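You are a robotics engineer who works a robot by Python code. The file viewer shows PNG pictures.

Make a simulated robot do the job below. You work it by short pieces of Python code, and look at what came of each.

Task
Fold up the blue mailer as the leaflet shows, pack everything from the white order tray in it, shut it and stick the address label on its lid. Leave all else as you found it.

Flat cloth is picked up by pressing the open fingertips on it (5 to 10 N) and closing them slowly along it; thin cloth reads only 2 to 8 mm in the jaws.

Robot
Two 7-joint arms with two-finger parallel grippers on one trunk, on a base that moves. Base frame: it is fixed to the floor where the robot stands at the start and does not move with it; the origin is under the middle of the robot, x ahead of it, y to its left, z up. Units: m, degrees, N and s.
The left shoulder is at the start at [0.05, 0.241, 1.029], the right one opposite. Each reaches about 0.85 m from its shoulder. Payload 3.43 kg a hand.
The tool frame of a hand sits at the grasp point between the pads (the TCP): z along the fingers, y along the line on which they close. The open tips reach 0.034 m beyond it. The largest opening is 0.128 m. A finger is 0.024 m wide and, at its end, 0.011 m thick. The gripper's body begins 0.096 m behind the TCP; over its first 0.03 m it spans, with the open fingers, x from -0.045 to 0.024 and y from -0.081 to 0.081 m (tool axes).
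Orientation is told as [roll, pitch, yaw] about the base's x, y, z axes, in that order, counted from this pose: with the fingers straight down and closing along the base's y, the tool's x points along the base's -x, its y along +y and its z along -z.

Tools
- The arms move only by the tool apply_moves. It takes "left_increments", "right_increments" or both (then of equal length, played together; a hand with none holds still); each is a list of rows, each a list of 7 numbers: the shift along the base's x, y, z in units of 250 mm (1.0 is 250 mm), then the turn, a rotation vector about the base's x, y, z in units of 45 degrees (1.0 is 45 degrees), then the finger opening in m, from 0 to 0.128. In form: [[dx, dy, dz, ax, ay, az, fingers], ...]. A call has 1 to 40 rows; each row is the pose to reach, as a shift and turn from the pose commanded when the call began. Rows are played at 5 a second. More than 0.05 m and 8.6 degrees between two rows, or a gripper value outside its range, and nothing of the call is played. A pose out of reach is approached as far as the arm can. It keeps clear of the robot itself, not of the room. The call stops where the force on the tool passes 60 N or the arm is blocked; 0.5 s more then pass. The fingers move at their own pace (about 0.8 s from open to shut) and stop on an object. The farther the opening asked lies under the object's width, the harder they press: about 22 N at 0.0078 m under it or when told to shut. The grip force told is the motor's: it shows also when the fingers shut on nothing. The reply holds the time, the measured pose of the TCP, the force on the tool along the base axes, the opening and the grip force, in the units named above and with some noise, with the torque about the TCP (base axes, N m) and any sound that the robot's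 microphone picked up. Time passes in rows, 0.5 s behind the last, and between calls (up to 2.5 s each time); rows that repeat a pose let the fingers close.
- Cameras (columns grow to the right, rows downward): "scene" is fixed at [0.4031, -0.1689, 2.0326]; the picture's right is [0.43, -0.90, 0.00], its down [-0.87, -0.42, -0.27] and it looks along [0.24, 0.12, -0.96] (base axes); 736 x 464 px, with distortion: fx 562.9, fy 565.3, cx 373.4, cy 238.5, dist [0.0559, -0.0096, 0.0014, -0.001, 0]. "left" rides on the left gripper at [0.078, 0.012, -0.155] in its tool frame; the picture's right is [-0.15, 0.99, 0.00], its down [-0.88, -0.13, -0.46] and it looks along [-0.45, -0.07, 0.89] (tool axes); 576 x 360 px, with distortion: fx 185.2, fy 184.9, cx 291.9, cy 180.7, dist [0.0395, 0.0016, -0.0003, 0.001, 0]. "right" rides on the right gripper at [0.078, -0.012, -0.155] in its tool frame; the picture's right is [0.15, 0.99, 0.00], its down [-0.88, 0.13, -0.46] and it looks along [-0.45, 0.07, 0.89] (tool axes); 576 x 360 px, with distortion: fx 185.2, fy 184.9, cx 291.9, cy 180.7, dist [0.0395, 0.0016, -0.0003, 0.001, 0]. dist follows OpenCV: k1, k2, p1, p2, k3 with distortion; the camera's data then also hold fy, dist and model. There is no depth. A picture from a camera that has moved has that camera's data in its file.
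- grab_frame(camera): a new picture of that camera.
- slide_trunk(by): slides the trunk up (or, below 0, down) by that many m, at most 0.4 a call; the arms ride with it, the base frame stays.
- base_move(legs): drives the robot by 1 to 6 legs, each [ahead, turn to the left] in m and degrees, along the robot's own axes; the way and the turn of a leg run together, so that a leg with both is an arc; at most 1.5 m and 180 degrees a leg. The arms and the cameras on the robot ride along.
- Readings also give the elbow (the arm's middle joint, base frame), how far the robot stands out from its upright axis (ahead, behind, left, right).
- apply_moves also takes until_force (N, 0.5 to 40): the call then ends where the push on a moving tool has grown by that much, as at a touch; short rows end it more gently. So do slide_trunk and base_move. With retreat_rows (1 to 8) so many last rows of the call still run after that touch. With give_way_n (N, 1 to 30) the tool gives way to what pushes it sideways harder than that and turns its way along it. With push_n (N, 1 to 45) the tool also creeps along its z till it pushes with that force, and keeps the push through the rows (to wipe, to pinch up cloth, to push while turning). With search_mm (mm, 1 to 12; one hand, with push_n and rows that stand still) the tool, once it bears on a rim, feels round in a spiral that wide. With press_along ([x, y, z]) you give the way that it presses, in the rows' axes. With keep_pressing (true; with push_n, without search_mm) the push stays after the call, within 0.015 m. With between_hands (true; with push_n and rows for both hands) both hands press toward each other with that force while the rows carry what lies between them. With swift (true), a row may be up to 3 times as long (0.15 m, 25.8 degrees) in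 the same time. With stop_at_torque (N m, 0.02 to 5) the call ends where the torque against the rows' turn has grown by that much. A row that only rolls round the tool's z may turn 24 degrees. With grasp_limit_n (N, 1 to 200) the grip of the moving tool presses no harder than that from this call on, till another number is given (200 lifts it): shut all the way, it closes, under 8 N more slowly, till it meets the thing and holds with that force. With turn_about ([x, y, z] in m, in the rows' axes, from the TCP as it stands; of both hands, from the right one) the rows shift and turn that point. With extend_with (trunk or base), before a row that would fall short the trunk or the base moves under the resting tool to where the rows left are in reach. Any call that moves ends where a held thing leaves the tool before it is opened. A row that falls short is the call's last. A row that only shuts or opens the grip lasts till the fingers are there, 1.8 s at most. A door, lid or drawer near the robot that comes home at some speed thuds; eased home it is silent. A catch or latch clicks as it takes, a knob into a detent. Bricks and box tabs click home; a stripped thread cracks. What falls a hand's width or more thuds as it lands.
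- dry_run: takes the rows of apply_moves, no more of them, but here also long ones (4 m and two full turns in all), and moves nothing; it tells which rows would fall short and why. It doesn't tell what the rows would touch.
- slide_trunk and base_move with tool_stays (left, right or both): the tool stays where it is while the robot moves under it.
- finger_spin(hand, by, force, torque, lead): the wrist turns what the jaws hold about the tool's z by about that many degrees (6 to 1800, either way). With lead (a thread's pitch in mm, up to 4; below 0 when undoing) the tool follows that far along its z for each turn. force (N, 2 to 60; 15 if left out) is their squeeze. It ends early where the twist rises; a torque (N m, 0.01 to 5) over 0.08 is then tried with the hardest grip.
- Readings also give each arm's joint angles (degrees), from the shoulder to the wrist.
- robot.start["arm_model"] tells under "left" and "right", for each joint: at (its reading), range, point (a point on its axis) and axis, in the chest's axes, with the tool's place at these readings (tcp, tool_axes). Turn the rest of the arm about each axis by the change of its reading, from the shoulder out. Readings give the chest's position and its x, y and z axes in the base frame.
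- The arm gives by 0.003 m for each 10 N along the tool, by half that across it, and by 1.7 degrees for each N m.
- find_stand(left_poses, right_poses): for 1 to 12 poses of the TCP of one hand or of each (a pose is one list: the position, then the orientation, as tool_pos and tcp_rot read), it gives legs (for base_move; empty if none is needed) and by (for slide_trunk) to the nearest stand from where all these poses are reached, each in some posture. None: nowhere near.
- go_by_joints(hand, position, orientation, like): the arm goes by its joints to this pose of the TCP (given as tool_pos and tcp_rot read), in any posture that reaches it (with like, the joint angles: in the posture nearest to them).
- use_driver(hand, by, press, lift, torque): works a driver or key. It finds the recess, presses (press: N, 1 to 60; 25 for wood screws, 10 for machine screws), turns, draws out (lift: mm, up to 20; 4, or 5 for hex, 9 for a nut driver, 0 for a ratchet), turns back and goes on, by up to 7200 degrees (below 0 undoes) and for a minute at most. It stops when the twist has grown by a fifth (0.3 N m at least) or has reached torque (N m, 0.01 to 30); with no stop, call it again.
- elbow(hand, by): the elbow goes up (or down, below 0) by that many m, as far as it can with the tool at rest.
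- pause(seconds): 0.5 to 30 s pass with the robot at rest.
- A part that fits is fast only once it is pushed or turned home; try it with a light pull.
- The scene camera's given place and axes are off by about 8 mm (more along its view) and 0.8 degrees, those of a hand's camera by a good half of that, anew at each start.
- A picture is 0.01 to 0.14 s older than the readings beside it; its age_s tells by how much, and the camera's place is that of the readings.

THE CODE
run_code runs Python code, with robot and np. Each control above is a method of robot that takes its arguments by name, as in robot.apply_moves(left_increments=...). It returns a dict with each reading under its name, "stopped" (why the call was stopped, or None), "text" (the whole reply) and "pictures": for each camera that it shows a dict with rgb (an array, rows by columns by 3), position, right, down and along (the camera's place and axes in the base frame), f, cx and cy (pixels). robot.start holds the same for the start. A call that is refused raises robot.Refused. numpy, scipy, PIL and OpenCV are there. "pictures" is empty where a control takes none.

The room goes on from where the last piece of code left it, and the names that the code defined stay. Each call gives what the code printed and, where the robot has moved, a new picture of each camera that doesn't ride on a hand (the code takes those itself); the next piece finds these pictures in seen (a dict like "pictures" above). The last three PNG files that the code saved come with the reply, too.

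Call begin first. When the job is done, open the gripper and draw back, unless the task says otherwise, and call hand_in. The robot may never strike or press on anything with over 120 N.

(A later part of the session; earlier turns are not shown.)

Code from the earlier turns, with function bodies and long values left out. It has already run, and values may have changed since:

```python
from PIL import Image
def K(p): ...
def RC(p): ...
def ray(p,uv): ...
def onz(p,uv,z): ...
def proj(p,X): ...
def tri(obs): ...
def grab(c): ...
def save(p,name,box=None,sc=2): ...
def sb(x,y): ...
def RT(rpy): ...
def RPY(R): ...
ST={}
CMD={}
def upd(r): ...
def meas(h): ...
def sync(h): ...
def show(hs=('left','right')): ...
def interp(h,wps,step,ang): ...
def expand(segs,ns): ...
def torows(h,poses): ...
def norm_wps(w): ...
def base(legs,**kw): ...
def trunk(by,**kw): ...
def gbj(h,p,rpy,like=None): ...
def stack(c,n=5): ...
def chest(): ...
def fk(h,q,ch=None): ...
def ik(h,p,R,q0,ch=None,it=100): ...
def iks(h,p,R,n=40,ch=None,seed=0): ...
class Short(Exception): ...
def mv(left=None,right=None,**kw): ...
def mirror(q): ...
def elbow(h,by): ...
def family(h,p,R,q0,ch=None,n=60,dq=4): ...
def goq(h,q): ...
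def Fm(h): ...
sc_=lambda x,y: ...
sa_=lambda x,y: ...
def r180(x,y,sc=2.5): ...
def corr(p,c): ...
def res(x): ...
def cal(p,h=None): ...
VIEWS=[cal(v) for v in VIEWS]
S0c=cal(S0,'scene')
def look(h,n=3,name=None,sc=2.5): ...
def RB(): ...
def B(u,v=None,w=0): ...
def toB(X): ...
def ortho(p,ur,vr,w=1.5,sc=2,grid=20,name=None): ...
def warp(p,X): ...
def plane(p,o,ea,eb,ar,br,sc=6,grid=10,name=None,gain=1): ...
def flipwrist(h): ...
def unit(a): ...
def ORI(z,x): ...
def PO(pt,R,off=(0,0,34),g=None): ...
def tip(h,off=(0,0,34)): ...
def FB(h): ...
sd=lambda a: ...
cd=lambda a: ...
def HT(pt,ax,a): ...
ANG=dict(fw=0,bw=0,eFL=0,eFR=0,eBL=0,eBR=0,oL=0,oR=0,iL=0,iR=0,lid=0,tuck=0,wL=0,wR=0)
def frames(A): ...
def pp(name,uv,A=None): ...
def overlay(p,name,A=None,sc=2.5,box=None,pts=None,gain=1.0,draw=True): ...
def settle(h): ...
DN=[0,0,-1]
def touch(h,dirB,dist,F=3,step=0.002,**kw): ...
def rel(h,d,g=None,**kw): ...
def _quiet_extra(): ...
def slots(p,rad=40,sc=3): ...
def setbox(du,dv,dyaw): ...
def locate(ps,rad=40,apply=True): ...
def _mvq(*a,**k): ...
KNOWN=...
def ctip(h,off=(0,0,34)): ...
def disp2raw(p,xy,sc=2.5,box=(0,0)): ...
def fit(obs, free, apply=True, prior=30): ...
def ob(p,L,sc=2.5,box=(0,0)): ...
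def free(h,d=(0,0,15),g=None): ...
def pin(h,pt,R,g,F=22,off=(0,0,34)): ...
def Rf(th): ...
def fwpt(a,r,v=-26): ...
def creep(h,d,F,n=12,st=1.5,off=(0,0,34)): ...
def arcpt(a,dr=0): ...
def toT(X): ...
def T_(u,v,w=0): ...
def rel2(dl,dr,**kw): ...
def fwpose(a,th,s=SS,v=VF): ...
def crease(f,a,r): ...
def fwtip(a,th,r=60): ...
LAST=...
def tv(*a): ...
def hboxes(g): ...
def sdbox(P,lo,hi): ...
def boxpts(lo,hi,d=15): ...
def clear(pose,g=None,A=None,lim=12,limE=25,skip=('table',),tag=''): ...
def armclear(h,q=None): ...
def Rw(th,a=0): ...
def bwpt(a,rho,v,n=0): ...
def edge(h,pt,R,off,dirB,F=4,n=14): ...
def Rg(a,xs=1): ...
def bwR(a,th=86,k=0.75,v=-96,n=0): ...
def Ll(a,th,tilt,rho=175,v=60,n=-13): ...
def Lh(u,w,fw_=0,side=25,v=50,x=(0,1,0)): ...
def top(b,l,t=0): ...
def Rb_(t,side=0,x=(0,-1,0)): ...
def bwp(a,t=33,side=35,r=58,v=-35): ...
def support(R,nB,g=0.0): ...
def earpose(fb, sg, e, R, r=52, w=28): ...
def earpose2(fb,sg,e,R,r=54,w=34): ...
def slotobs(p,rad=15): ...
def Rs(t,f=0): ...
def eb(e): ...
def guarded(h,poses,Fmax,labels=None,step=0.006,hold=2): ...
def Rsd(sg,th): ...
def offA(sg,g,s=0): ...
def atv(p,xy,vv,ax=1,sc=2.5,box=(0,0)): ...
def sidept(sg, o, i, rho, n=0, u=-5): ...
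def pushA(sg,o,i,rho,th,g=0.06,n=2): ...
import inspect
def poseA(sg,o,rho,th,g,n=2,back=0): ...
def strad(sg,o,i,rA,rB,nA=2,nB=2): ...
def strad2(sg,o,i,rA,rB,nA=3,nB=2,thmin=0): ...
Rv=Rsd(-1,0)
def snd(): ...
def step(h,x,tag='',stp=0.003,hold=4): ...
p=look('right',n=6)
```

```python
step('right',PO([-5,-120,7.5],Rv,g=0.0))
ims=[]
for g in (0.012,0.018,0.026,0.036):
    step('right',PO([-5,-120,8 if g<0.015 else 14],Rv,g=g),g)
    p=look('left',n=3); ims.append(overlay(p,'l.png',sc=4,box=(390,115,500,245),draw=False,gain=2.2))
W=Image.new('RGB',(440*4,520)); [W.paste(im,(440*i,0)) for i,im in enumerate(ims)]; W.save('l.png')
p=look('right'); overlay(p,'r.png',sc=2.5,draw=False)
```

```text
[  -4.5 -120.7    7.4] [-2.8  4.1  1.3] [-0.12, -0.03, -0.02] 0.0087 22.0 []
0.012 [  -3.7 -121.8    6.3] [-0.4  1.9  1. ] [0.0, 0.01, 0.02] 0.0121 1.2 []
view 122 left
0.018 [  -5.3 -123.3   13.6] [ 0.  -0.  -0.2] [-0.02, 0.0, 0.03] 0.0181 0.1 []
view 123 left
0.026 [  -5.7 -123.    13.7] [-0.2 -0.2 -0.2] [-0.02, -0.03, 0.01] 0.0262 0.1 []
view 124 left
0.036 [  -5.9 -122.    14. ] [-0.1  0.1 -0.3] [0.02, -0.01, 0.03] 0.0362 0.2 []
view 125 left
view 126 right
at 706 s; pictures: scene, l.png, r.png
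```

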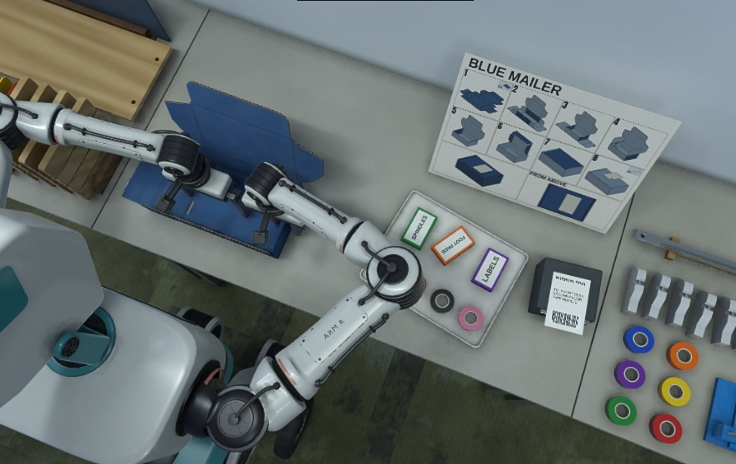

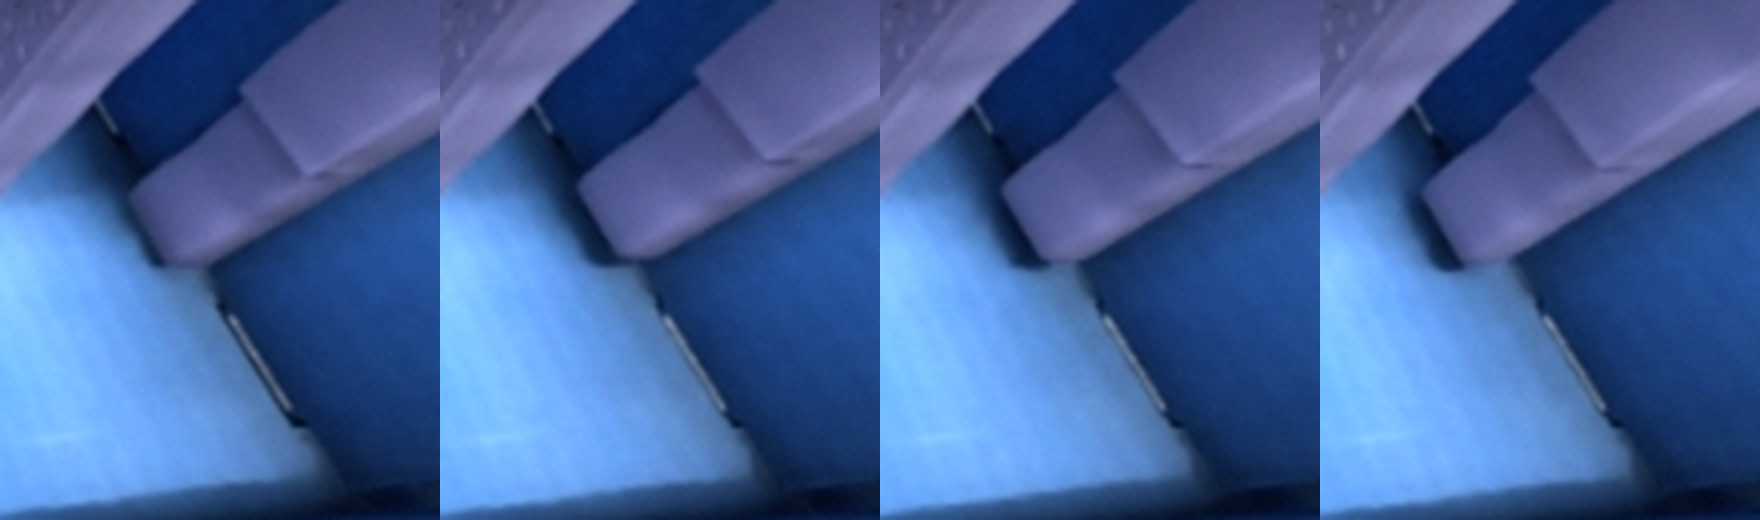

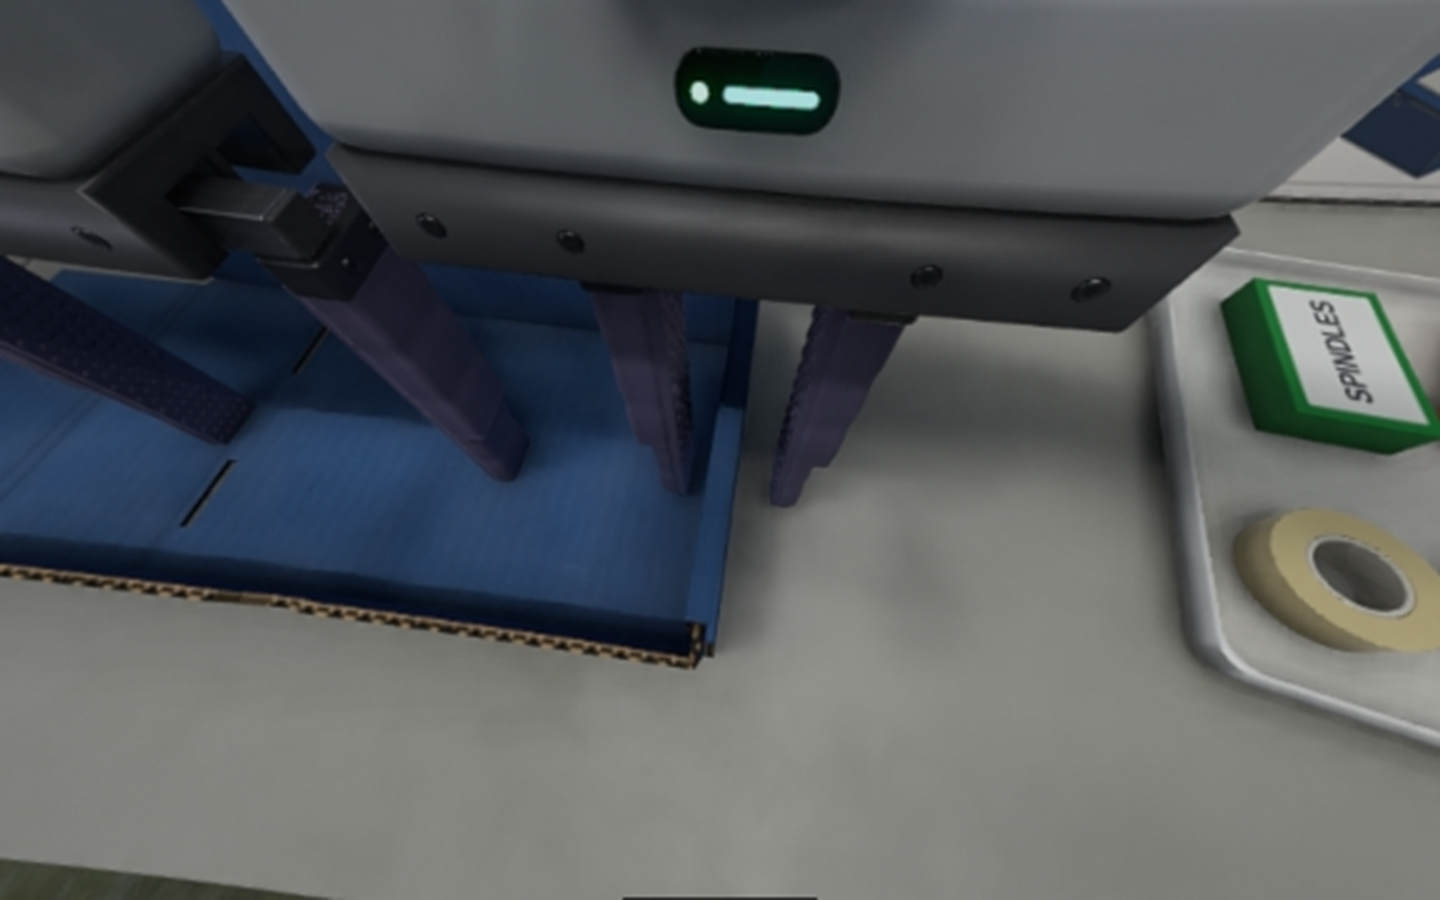

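```python
ANG.update(oR=90,iR=180)
mv(right=[PO([-5,-120,95],Rv,g=0.036)],step=0.02,quiet=True)
mv(right=[PO([-5,-118,90],Rv,g=0.0)],hold=4,quiet=True)
p=look('left',n=5); im0=overlay(p,'l.png',sc=7,box=(390,115,500,245),draw=False,gain=2.2)
touch('right',DN,20,F=3); print(tip('right'),snd())
for k in range(3):
    rel('right',[0,0,-2],hold=4,quiet=True); print(tip('right').round(1),FB('right').round(1),snd())
    if FB('right')[2]>15: break
p=look('left',n=5); im1=overlay(p,'l.png',sc=7,box=(390,115,500,245),draw=False,gain=2.2)
free('right',(0,0,25))
p=look('left',n=5); im2=overlay(p,'l.png',sc=7,box=(390,115,500,245),draw=False,gain=2.2)
W=Image.new('RGB',(770*3,910)); [W.paste(im,(770*i,0)) for i,im in enumerate((im0,im1,im2))]; W.save('l.png')
```

```text
view 127 left
STOPPED: stopped in row 7 (right hand): the force on the tool changed by as much as was asked; the commanded pose now lies on the row's line, as far along as the tool got
R p [0.6568 0.1776 0.9127] rpy [0.0, -0.1, 4.9] F [0.7, 0.8, 1.1] T [-0.01, -0.04, -0.01] w 0.0 gf 17.0 J [99, 30, -98, 107, 96, -84, 76]
[  -3.3986 -120.2706   78.7001] []
[  -4.1 -120.3   78.8] [0.1 0.1 3. ] []
[  -4.8 -119.5   77.9] [ 1.  -0.8  9.9] []
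[  -4.7 -119.1   77.4] [-0.2 -0.7 12.2] []
view 128 left
view 129 left
at 716 s; pictures: scene
```

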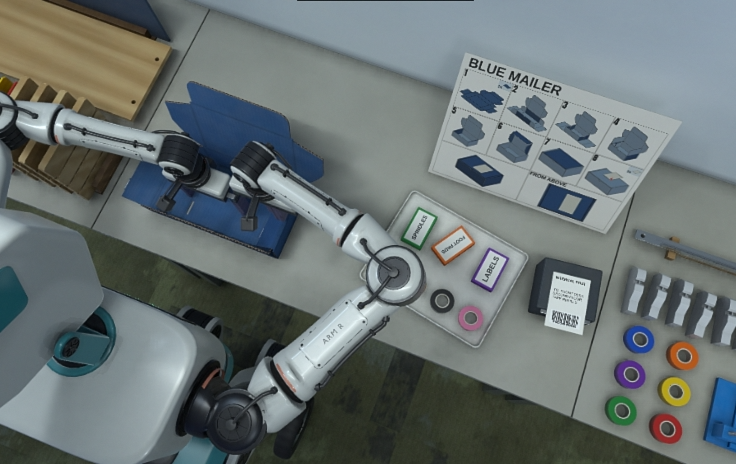

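```python
W.resize((1540,607)).save('tabs.png')
overlay(VIEWS[129],'l2.png',sc=2.5,draw=False)
```

```text
at 716 s; pictures: tabs.png, l2.png
```

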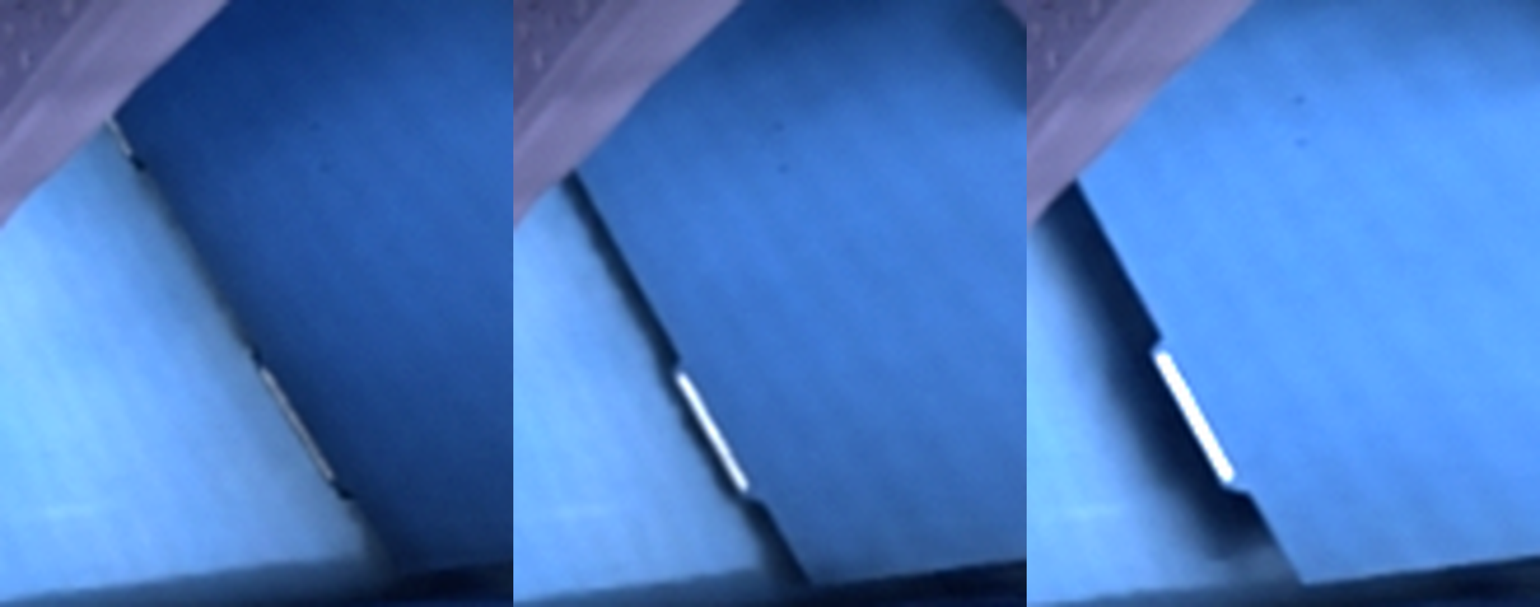

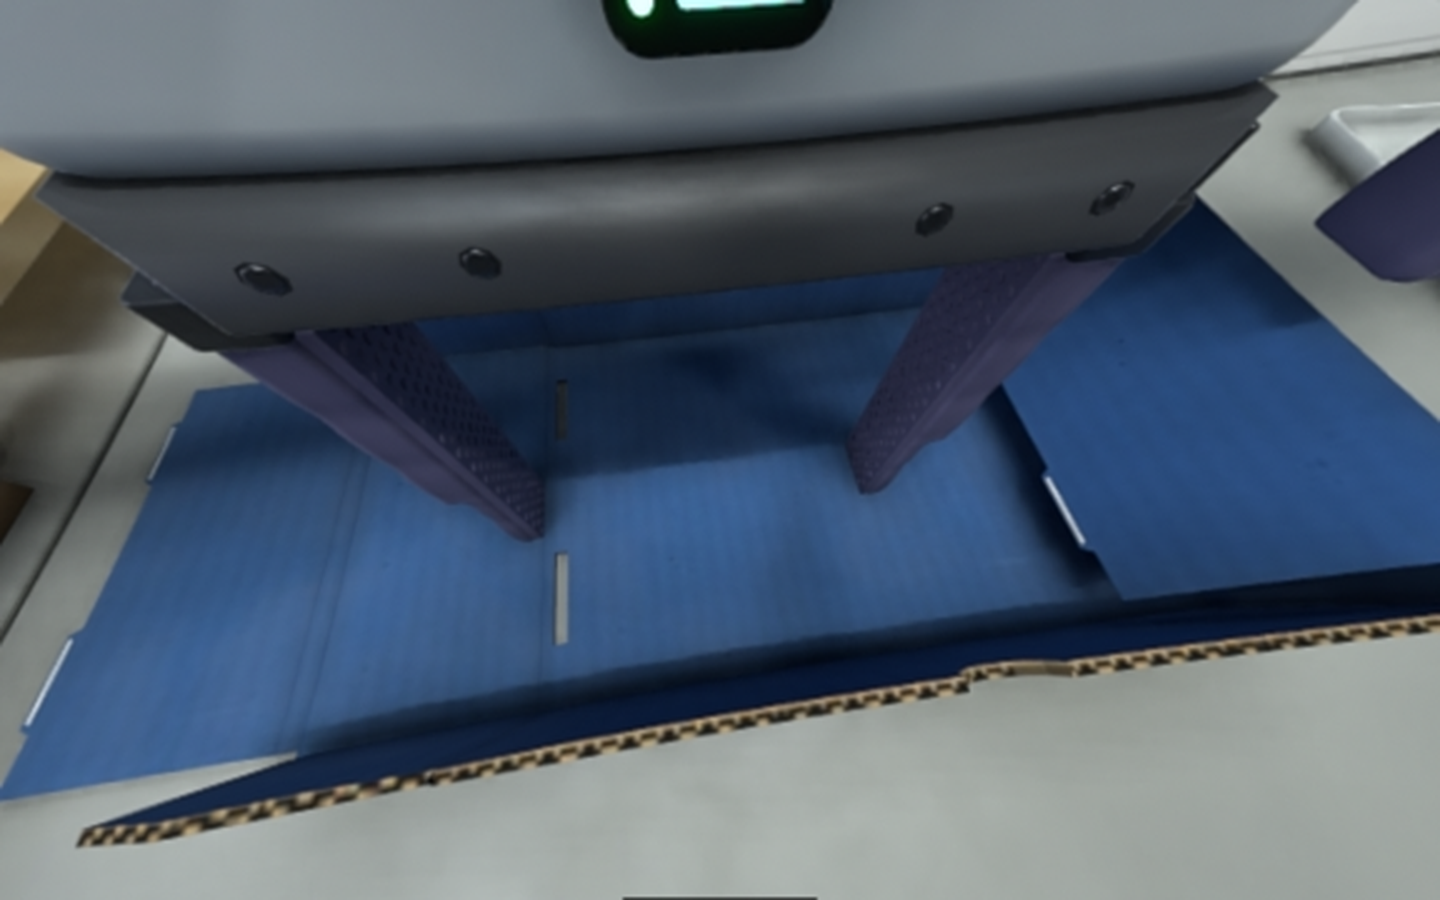

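```python
mv(right=[PO([-5,-108,105],Rv,g=0.07)],hold=3,quiet=True)
p=look('right'); ANG.update(iR=150,oR=88); overlay(p,'r.png',sc=5,box=(180,120,400,300),gain=1.5)
```

```text
view 130 right
at 717 s; pictures: scene, r.png
```

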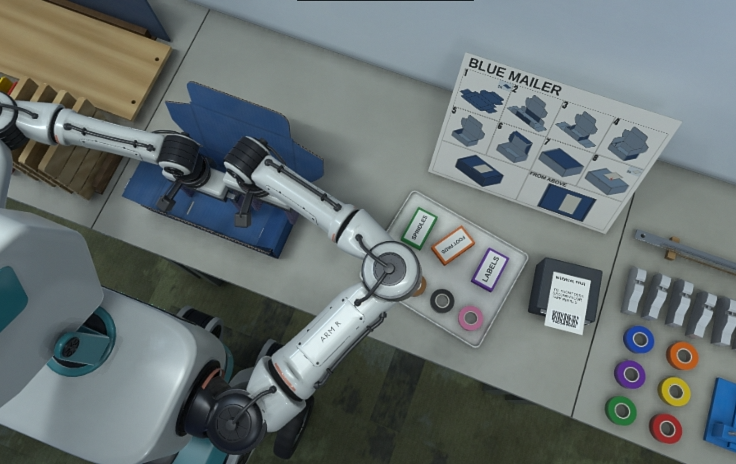

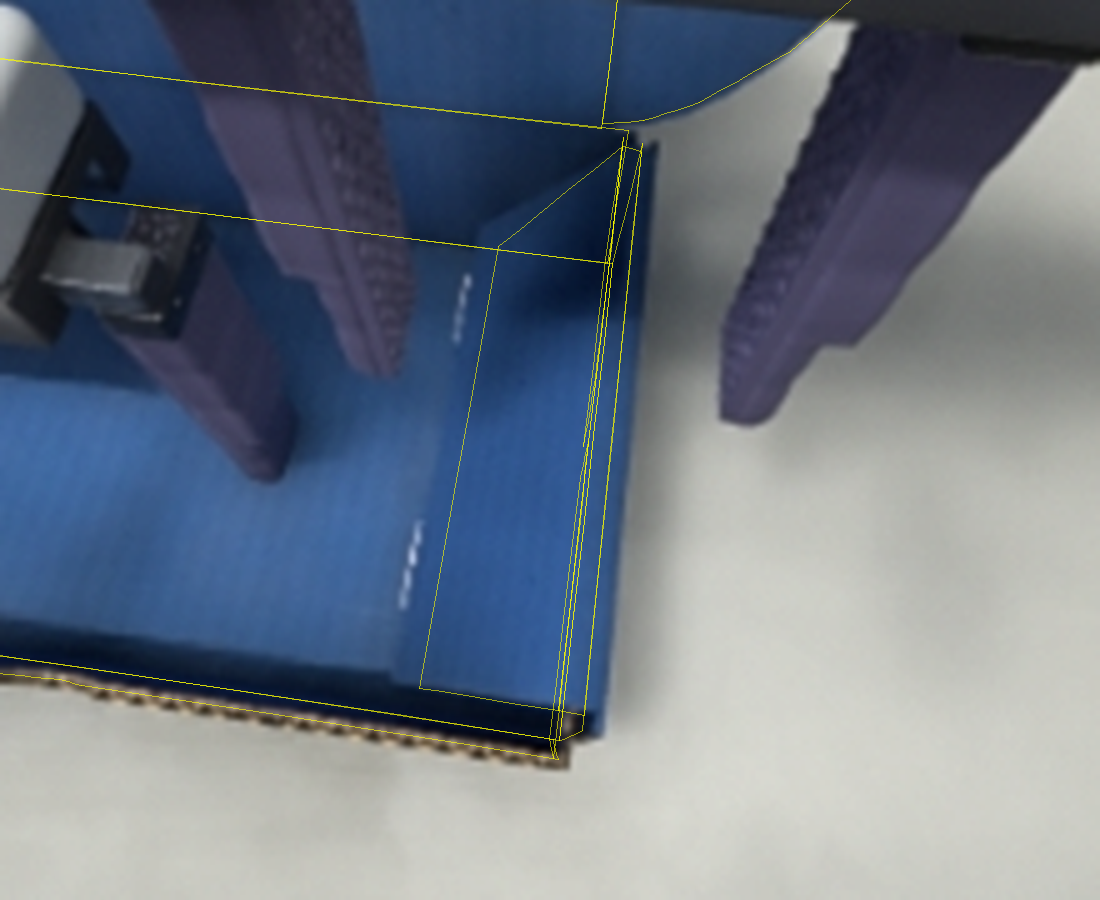

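```python
mv(right=[PO([-5,-110,90],Rv,g=0.06),PO([-5,-110,38],Rv,g=0.06)],step=0.015,hold=1,quiet=True)
for vc,w,g in [(-108,34,0.04),(-113,27,0.026),(-117,22,0.017),(-120.5,20,0.016)]:
    step('right',PO([-5,vc,w],Rv,g=g),vc,stp=0.004,hold=3)
ims=[]
def tabshot(sc=4):
    p=look('left',n=4); ims.append(overlay(p,'l.png',sc=sc,box=(420,165,490,235),draw=False,gain=2.2))
def sheet(name='tabs.png'):
    w,h=ims[0].size; n=min(len(ims),4); W=Image.new('RGB',(w*n,h*((len(ims)+n-1)//n))); [W.paste(im,(w*(i%n),h*(i//n))) for i,im in enumerate(ims)]; W.save(name)
tabshot(6)
vc=-122
while vc>-134:
    vc-=2; f=step('right',PO([-5,vc,20],Rv,g=0.016),vc,stp=0.002,hold=3)
    if f[1]>8: break
tabshot(6)
for w in (18,16,14,12):
    f=step('right',PO([-5,vc,w],Rv,g=0.016),w,stp=0.002,hold=3); tabshot(6)
    if snd(): break
sheet()
```

```text
-108 [  -4.2 -108.1   35. ] [-0.1  0.2 -0.2] [0.04, 0.02, 0.03] 0.0401 0.1 []
-113 [  -4.  -113.2   28. ] [0.1 0.1 1.2] [0.01, -0.03, -0.02] 0.0264 0.6 []
-117 [  -4.9 -117.7   23. ] [0.1 0.5 0.6] [0.0, -0.01, 0.0] 0.032 0.3 []
-120.5 [  -5.3 -121.5   20.7] [0.1 1.4 0. ] [0.0, -0.05, 0.01] 0.0161 0.2 []
view 131 left
-124 [  -3.4 -124.6   22.1] [ 0.8  3.2 -0.8] [0.11, 0.01, -0.02] 0.0167 1.7 []
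-126 [  -3.4 -124.8   22.1] [-0.8  4.4 -0.8] [0.14, 0.04, -0.03] 0.017 2.4 []
-128 [  -5.5 -124.    21.5] [ 0.   8.1 -1. ] [-0.06, -0.02, -0.01] 0.0178 3.7 []
view 132 left
18 [  -5.4 -124.2   21.4] [-0.2  9.3  2.5] [-0.11, 0.01, -0.05] 0.018 5.3 []
view 133 left
16 [  -4.9 -125.4   19.8] [-0.8  8.6  4.9] [-0.04, -0.01, -0.03] 0.0181 4.3 []
view 134 left
14 [  -4.4 -125.3   18.3] [-1.2  8.9  5.2] [-0.08, -0.02, 0.02] 0.0181 4.1 []
view 135 left
12 [  -4.6 -124.2   17.6] [-1.1  9.1  5.7] [-0.09, 0.04, -0.02] 0.0181 4.3 []
view 136 left
at 731 s; pictures: scene, l.png, tabs.png
```

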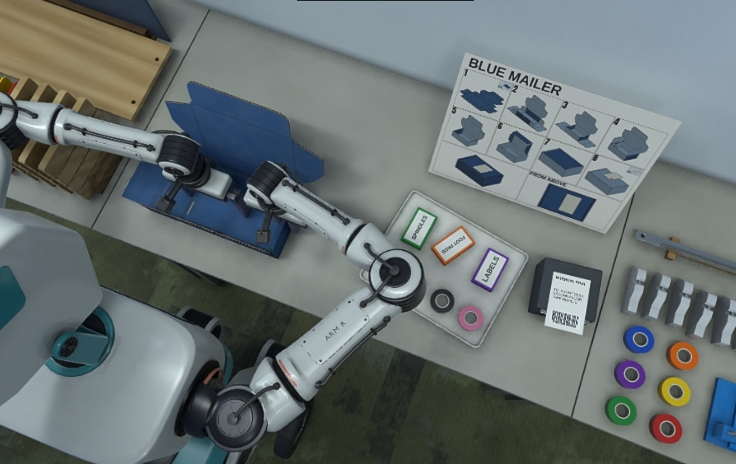

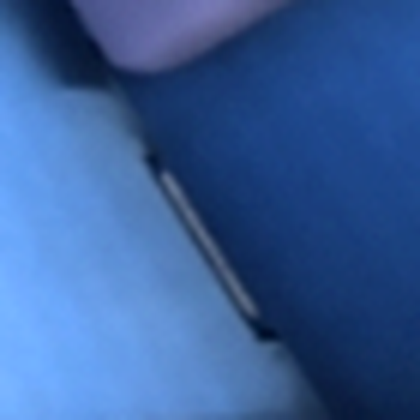

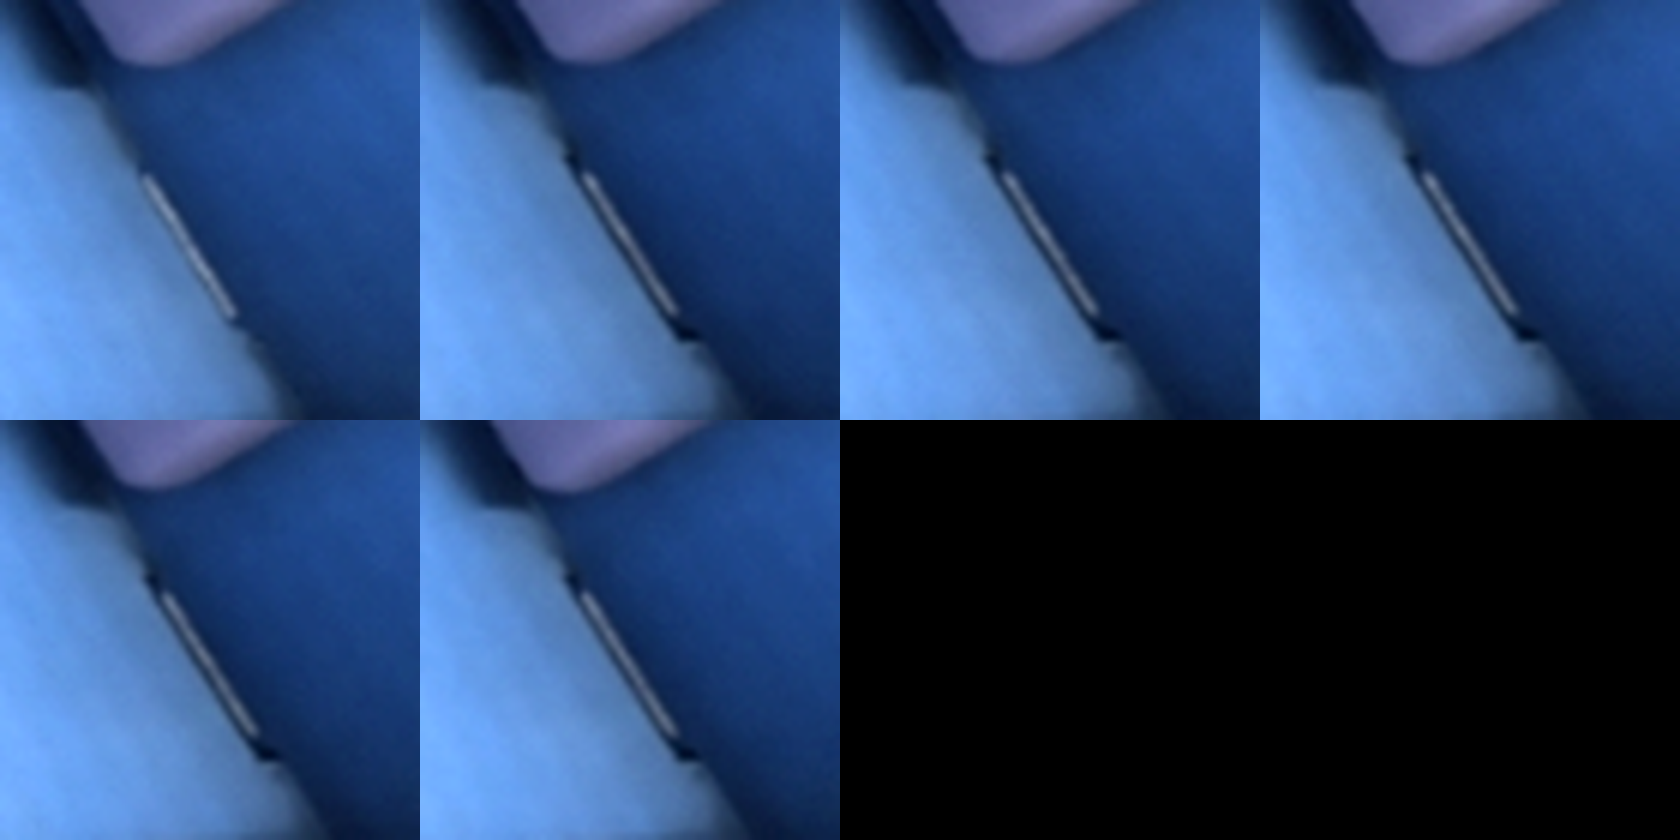

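```python
step('right',PO([-5,-126,16],Rv,g=0.016)); step('right',PO([-5,-121,17],Rv,g=0.016)); step('right',PO([-5,-120,18],Rv,g=0.024))
mv(right=[PO([-5,-120,95],Rv,g=0.024)],step=0.02,quiet=True)
mv(right=[PO([-5,-119,110],Rv,g=0.0)],hold=3,quiet=True)
ims=[]; tabshot(8)
RL50=Rsd(1,50)
offL=(0,-11,34)   # right-hand outer tip corner of the shut left fingers
for v,w in [(-40,30),(-80,14),(-111,19)]:
    x=PO([-5,v,w],RL50,offL,g=0.0); clear(x,A=dict(ANG,iR=180,oR=90),tag=str(v))
mv(left=[(CMD['left'][0]+[0,0,0.04],None,0.128),PO([-5,-30,40],RL50,offL,g=0.0),PO([-5,-111,19],RL50,offL,g=0.0)],dry=True)
```

```text
 [  -4.8 -124.    17.6] [ 0.7  5.6 -1. ] [-0.06, -0.04, 0.01] 0.0171 2.7 []
 [  -4.4 -122.6   18.4] [0.1 0.1 0.1] [-0.02, 0.02, -0.02] 0.016 0.0 []
 [  -4.5 -122.4   18.3] [ 0.3  0.1 -0.2] [-0.01, 0.03, 0.02] 0.0237 0.1 []
view 137 left
-40 {}
-80 {'f+/table': -3, 'f+/base': -2, 'f-/base': 5}
-111 {'f+/base': 2, 'f-/base': 10, 'f-/eFR': 6, 'f-/eBR': 6, 'f-/oR': 9, 'f+/iR': 10, 'f-/iR': 3}
dry 13 every row is in reach
at 737 s; pictures: scene, l.png
```

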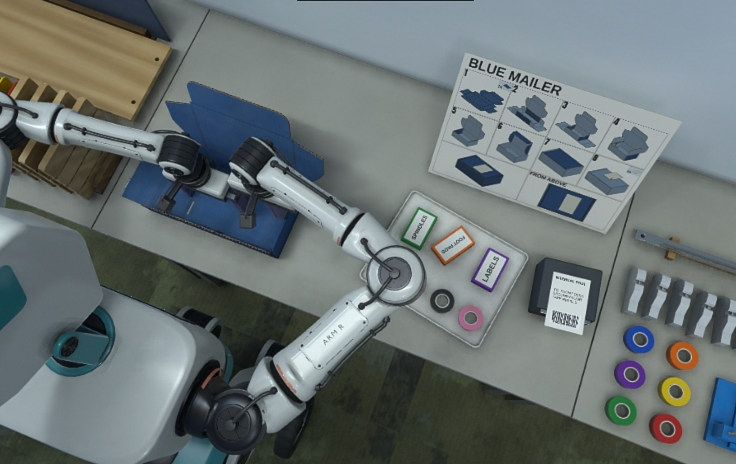

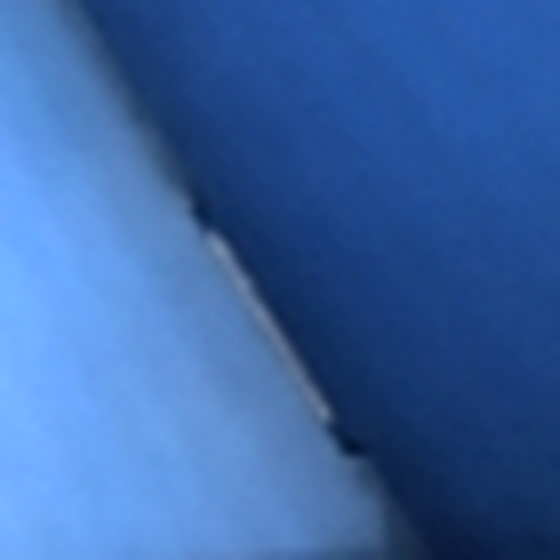

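```python
free('left',(0,0,30))
mv(left=[PO([-5,-10,50],RL50,offL,g=0.0)],hold=1,quiet=True)
mv(left=[PO([-5,-95,27],RL50,offL,g=0.0)],step=0.015,hold=2); print(armclear('left'))
p=look('left',n=5); overlay(p,'l.png',sc=2.5,draw=False,gain=1.3); overlay(p,'l2.png',sc=8,box=(250,130,370,290),draw=False,gain=2)
```

```text
!! off left 0.0128 0.1
extra {'the left forearm leant on something, up to 53 N': '', 'hardest press of base, trunk or arm so far': '52 N'}
L p [0.6471 0.2345 0.8405] rpy [-49.9, -0.6, 4.7] F [0.0, 0.0, 0.3] T [-0.01, -0.01, -0.01] w 0.0002 gf 17.3 J [69, 37, -91, 106, 96, -36, 56]
{'stack': -16}
view 138 left
at 743 s; hardest press of base, trunk or arm so far: 52 N; pictures: scene, l.png, l2.png
```

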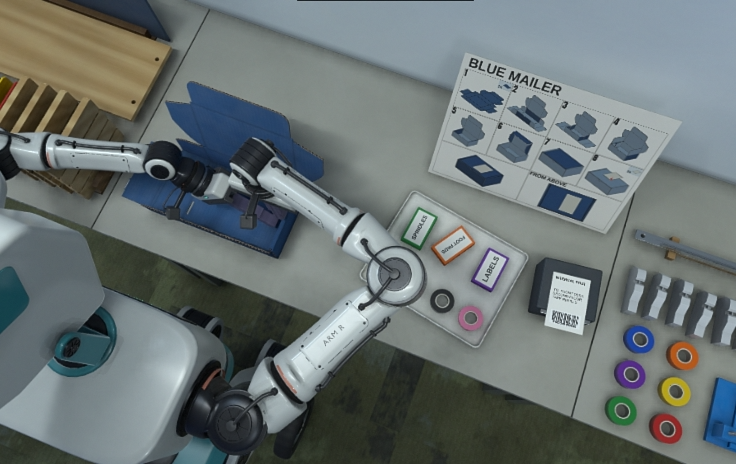

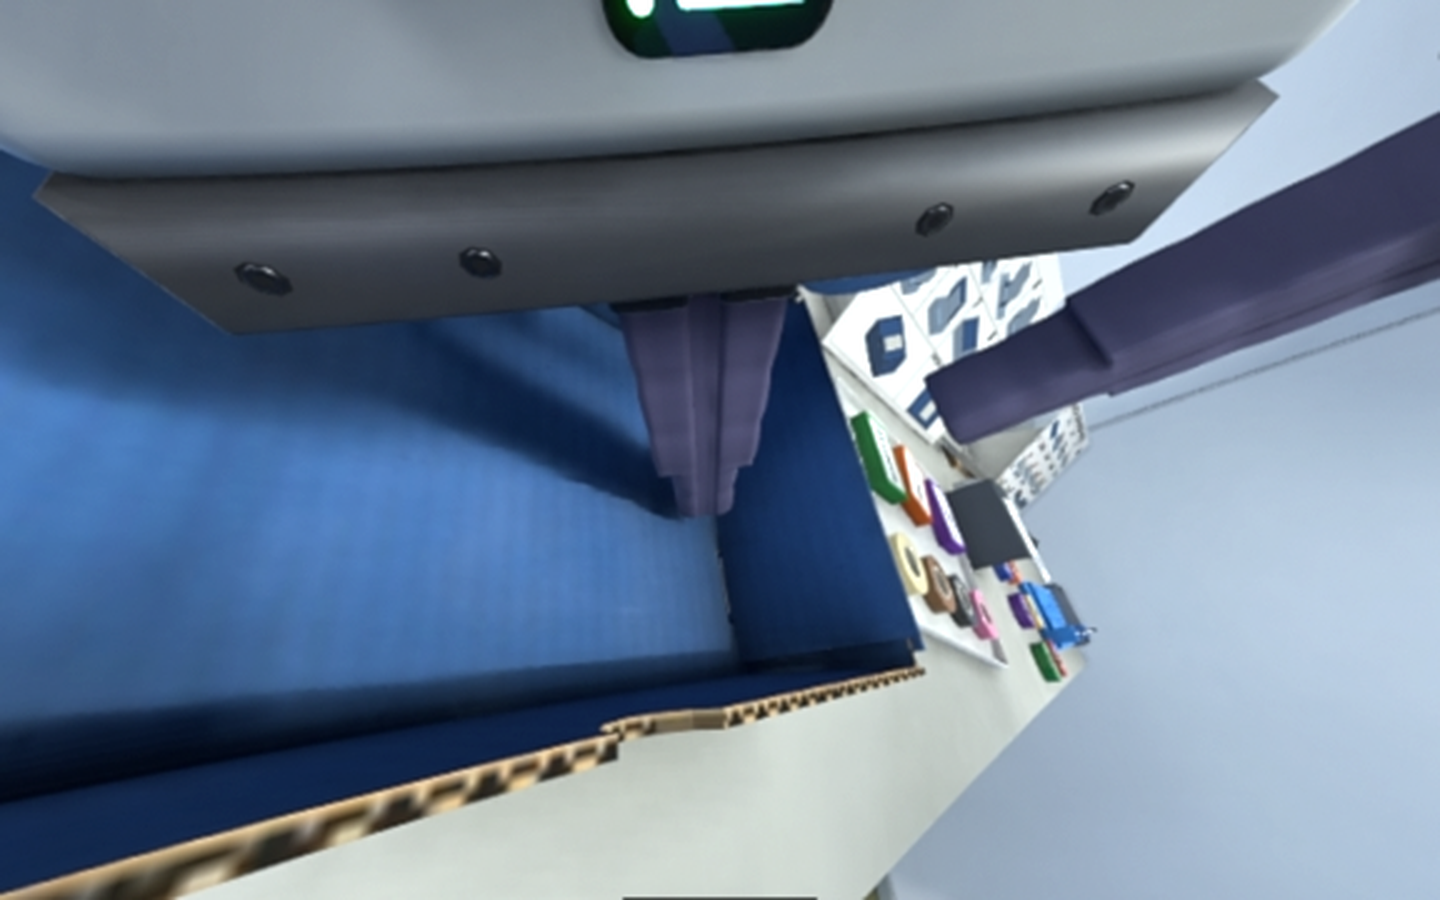

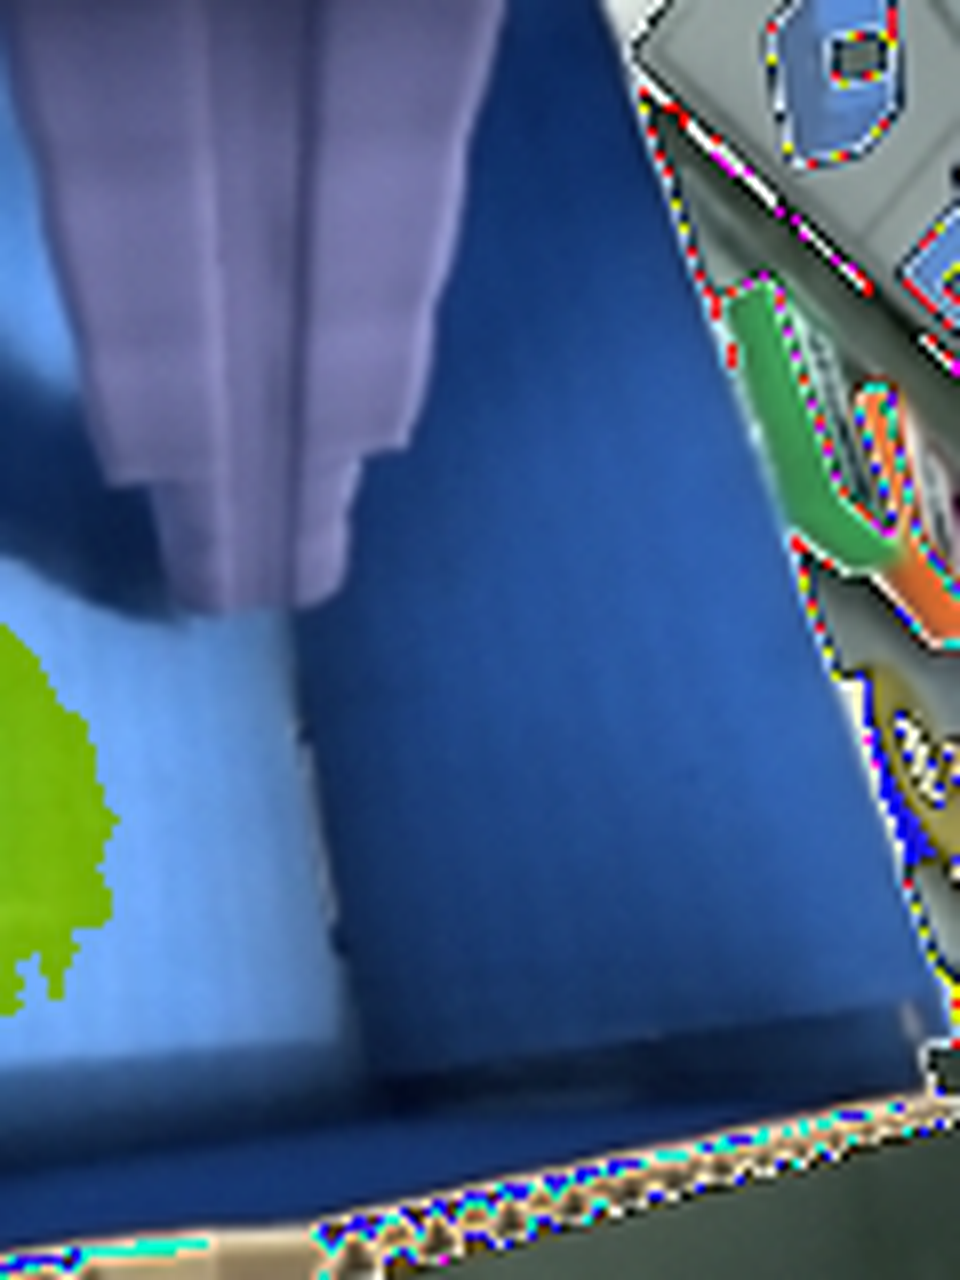

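```python
print(LAST['text'])
r=robot.elbow(hand='left',by=0.08); upd(r); print(r['text']); print(armclear('left'))
p=look('scene')
a=Image.fromarray(S0c['rgb']).crop((0,0,220,240)).resize((880,960),Image.LANCZOS); b=Image.fromarray(p['rgb']).crop((0,0,220,240)).resize((880,960),Image.LANCZOS)
W=Image.new('RGB',(1760,960)); W.paste(a,(0,0)); W.paste(b,(880,0)); W.save('cmp.png')
```

```text
clock: 742.9
left_tool_pos: [0.6471, 0.2345, 0.8405]
left_tcp_rot: [-49.9, -0.6, 4.7]
left_force: [0.0, 0.0, 0.3]
left_mean force: [0.02, -0.29, -0.05]
left_wrist_torque: [-0.01, -0.01, -0.01]
left_width: 0.0002
left_finger_force: 17.3
left_joint angles: [69.0, 37.2, -91.0, 105.7, 95.7, -36.0, 55.5]
left_elbow: [0.4931, 0.6771, 1.0437]
right_tool_pos: [0.6554, 0.1772, 0.9449]
right_tcp_rot: [0.2, 0.1, 4.8]
right_force: [0.0, -0.8, 0.4]
right_mean force: [-0.04, 0.1, 0.08]
right_wrist_torque: [-0.02, 0.0, -0.03]
right_width: 0.0001
right_finger_force: 17.6
right_joint angles: [101.5, 30.7, -95.7, 106.9, 99.8, -87.3, 75.3]
right_elbow: [0.584, -0.1141, 1.1895]
left joints allow a turn about the tool's z of: [220.0, -160.0]
the left forearm leant on something, up to 53 N
trunk travel left (down, up): [-0.307, 0.094]
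robot x, y, heading: [0.2388, 0.241, 4.6]
stands out: [0.459, 0.28, 0.47, 0.442]
chest position: [0.2335, 0.2397, 1.137]
chest axes: [[0.9968, 0.08, 0.0021], [-0.08, 0.9968, 0.0013], [-0.002, -0.0015, 1.0]]
hardest press of base, trunk or arm so far: 52 N
clock: 744.2
left_tool_pos: [0.6476, 0.2346, 0.8403]
left_tcp_rot: [-50.1, 0.2, 4.9]
left_force: [-0.3, 0.1, 0.9]
left_wrist_torque: [-0.01, 0.02, 0.02]
left_width: 0.0002
left_finger_force: 17.3
left_joint angles: [88.8, 33.2, -116.2, 105.4, 119.7, -19.2, 43.3]
left_elbow: [0.5208, 0.6621, 1.1218]
right_tool_pos: [0.6565, 0.1793, 0.9426]
right_tcp_rot: [0.2, 0.3, 4.7]
right_force: [-0.3, -0.4, 1.2]
right_wrist_torque: [0.03, -0.01, 0.03]
right_width: 0.0001
right_finger_force: 17.0
right_joint angles: [101.5, 30.7, -95.7, 106.9, 99.9, -87.3, 75.3]
right_elbow: [0.5851, -0.1129, 1.1895]
the left forearm leant on something, up to 19 N
trunk travel left (down, up): [-0.307, 0.094]
robot x, y, heading: [0.2387, 0.2411, 4.6]
stands out: [0.461, 0.28, 0.464, 0.441]
chest position: [0.2336, 0.2412, 1.1367]
chest axes: [[0.9968, 0.0804, 0.0], [-0.0804, 0.9968, -0.0001], [0.0, 0.0001, 1.0]]
hardest press of base, trunk or arm so far: 52 N
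{'stack': 34}
view 139 scene
at 744 s; hardest press of base, trunk or arm so far: 52 N; pictures: scene, cmp.png
```

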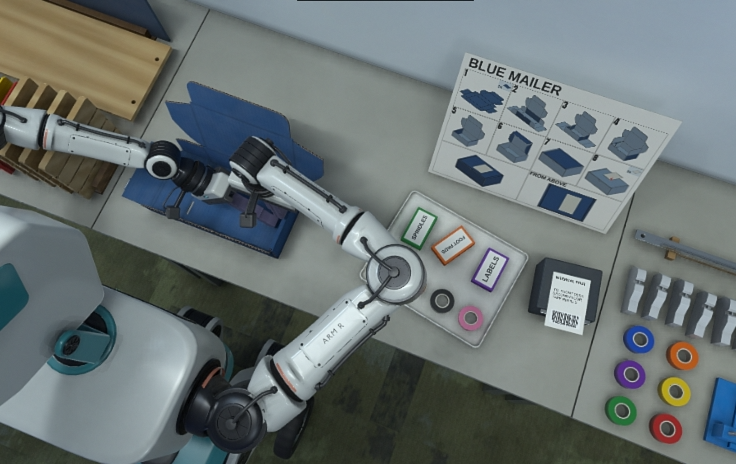

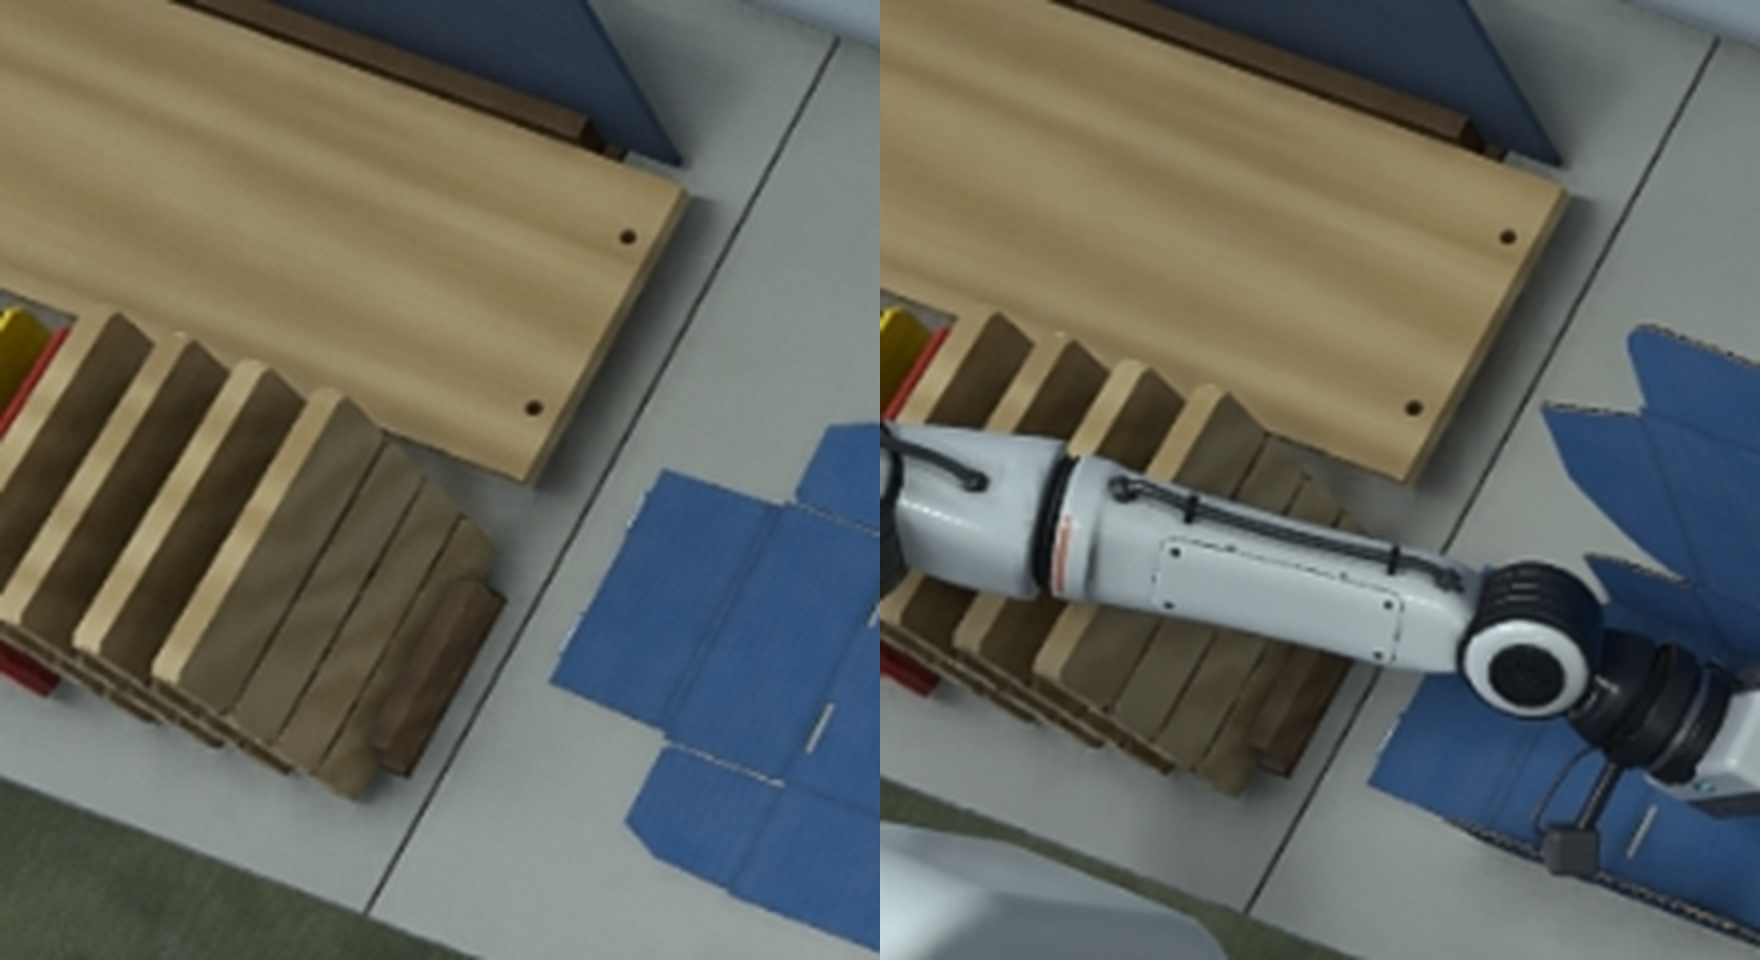

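```python
def overlay_patch():
    src=inspect.getsource(overlay).replace("p['rgb']*gain","p['rgb'].astype(float)*gain"); exec(src,globals())
try: overlay_patch()
except Exception as e: print(e)
KNOWN.add('hardest press of base, trunk or arm so far')
class Bump(Exception): pass
_mv1=mv
def mv(left=None,right=None,**kw):
    r=_mv1(left=left,right=right,**kw)
    if not kw.get('dry'):
        if 'leant' in r['text'] or 'struck' in r['text']: raise Bump([l for l in r['text'].split('\n') if 'leant' in l or 'struck' in l])
        for h in('left','right'):
            c={k:v for k,v in armclear(h).items() if v<20}
            if c: print('ARM NEAR',h,c)
    return r
step('left',PO([-5,-108,23],RL50,offL,g=0.0)); step('left',PO([-5,-114,23],RL50,offL,g=0.0)); print(tip('left',offL),armclear('left'))
step('right',PO([-5,-120,86],Rv,g=0.0),stp=0.01)
touch('right',DN,12,F=2.5,quiet=True); print('R',tip('right'),FB('right'))
rel('right',[0,0,-2],hold=3,quiet=True); print('R',tip('right'),FB('right'),'L',FB('left'))
p=look('left',n=5); overlay(p,'l2.png',sc=7,box=(250,150,390,290),draw=False,gain=2.0)
```

```text
[  -7.  -101.    13.6] [ 0.1 -0.   0.1] [0.01, -0.01, -0.03] 0.0002 17.6 []
 [  -7.9 -107.4   13.4] [-0.3 -0.1  0. ] [0.0, 0.02, -0.03] 0.0002 17.7 []
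[  -7.893  -114.4205   21.8875] {'stack': 41}
 [  -3.1 -119.5   85.3] [-0.3  0.   0.3] [0.0, -0.02, 0.03] 0.0001 17.2 []
STOPPED: stopped in row 6 (right hand): the force on the tool changed by as much as was asked; the commanded pose now lies on the row's line, as far along as the tool got
R [  -5.2533 -119.8087   77.6004] [-0.3327 -0.3732  0.    ]
R [  -3.235  -119.6195   78.8007] [-0.9615  0.1418  2.33  ] L [0.2908 0.1158 0.21  ]
view 140 left
at 752 s; hardest press of base, trunk or arm so far: 52 N; pictures: scene, l2.png
```

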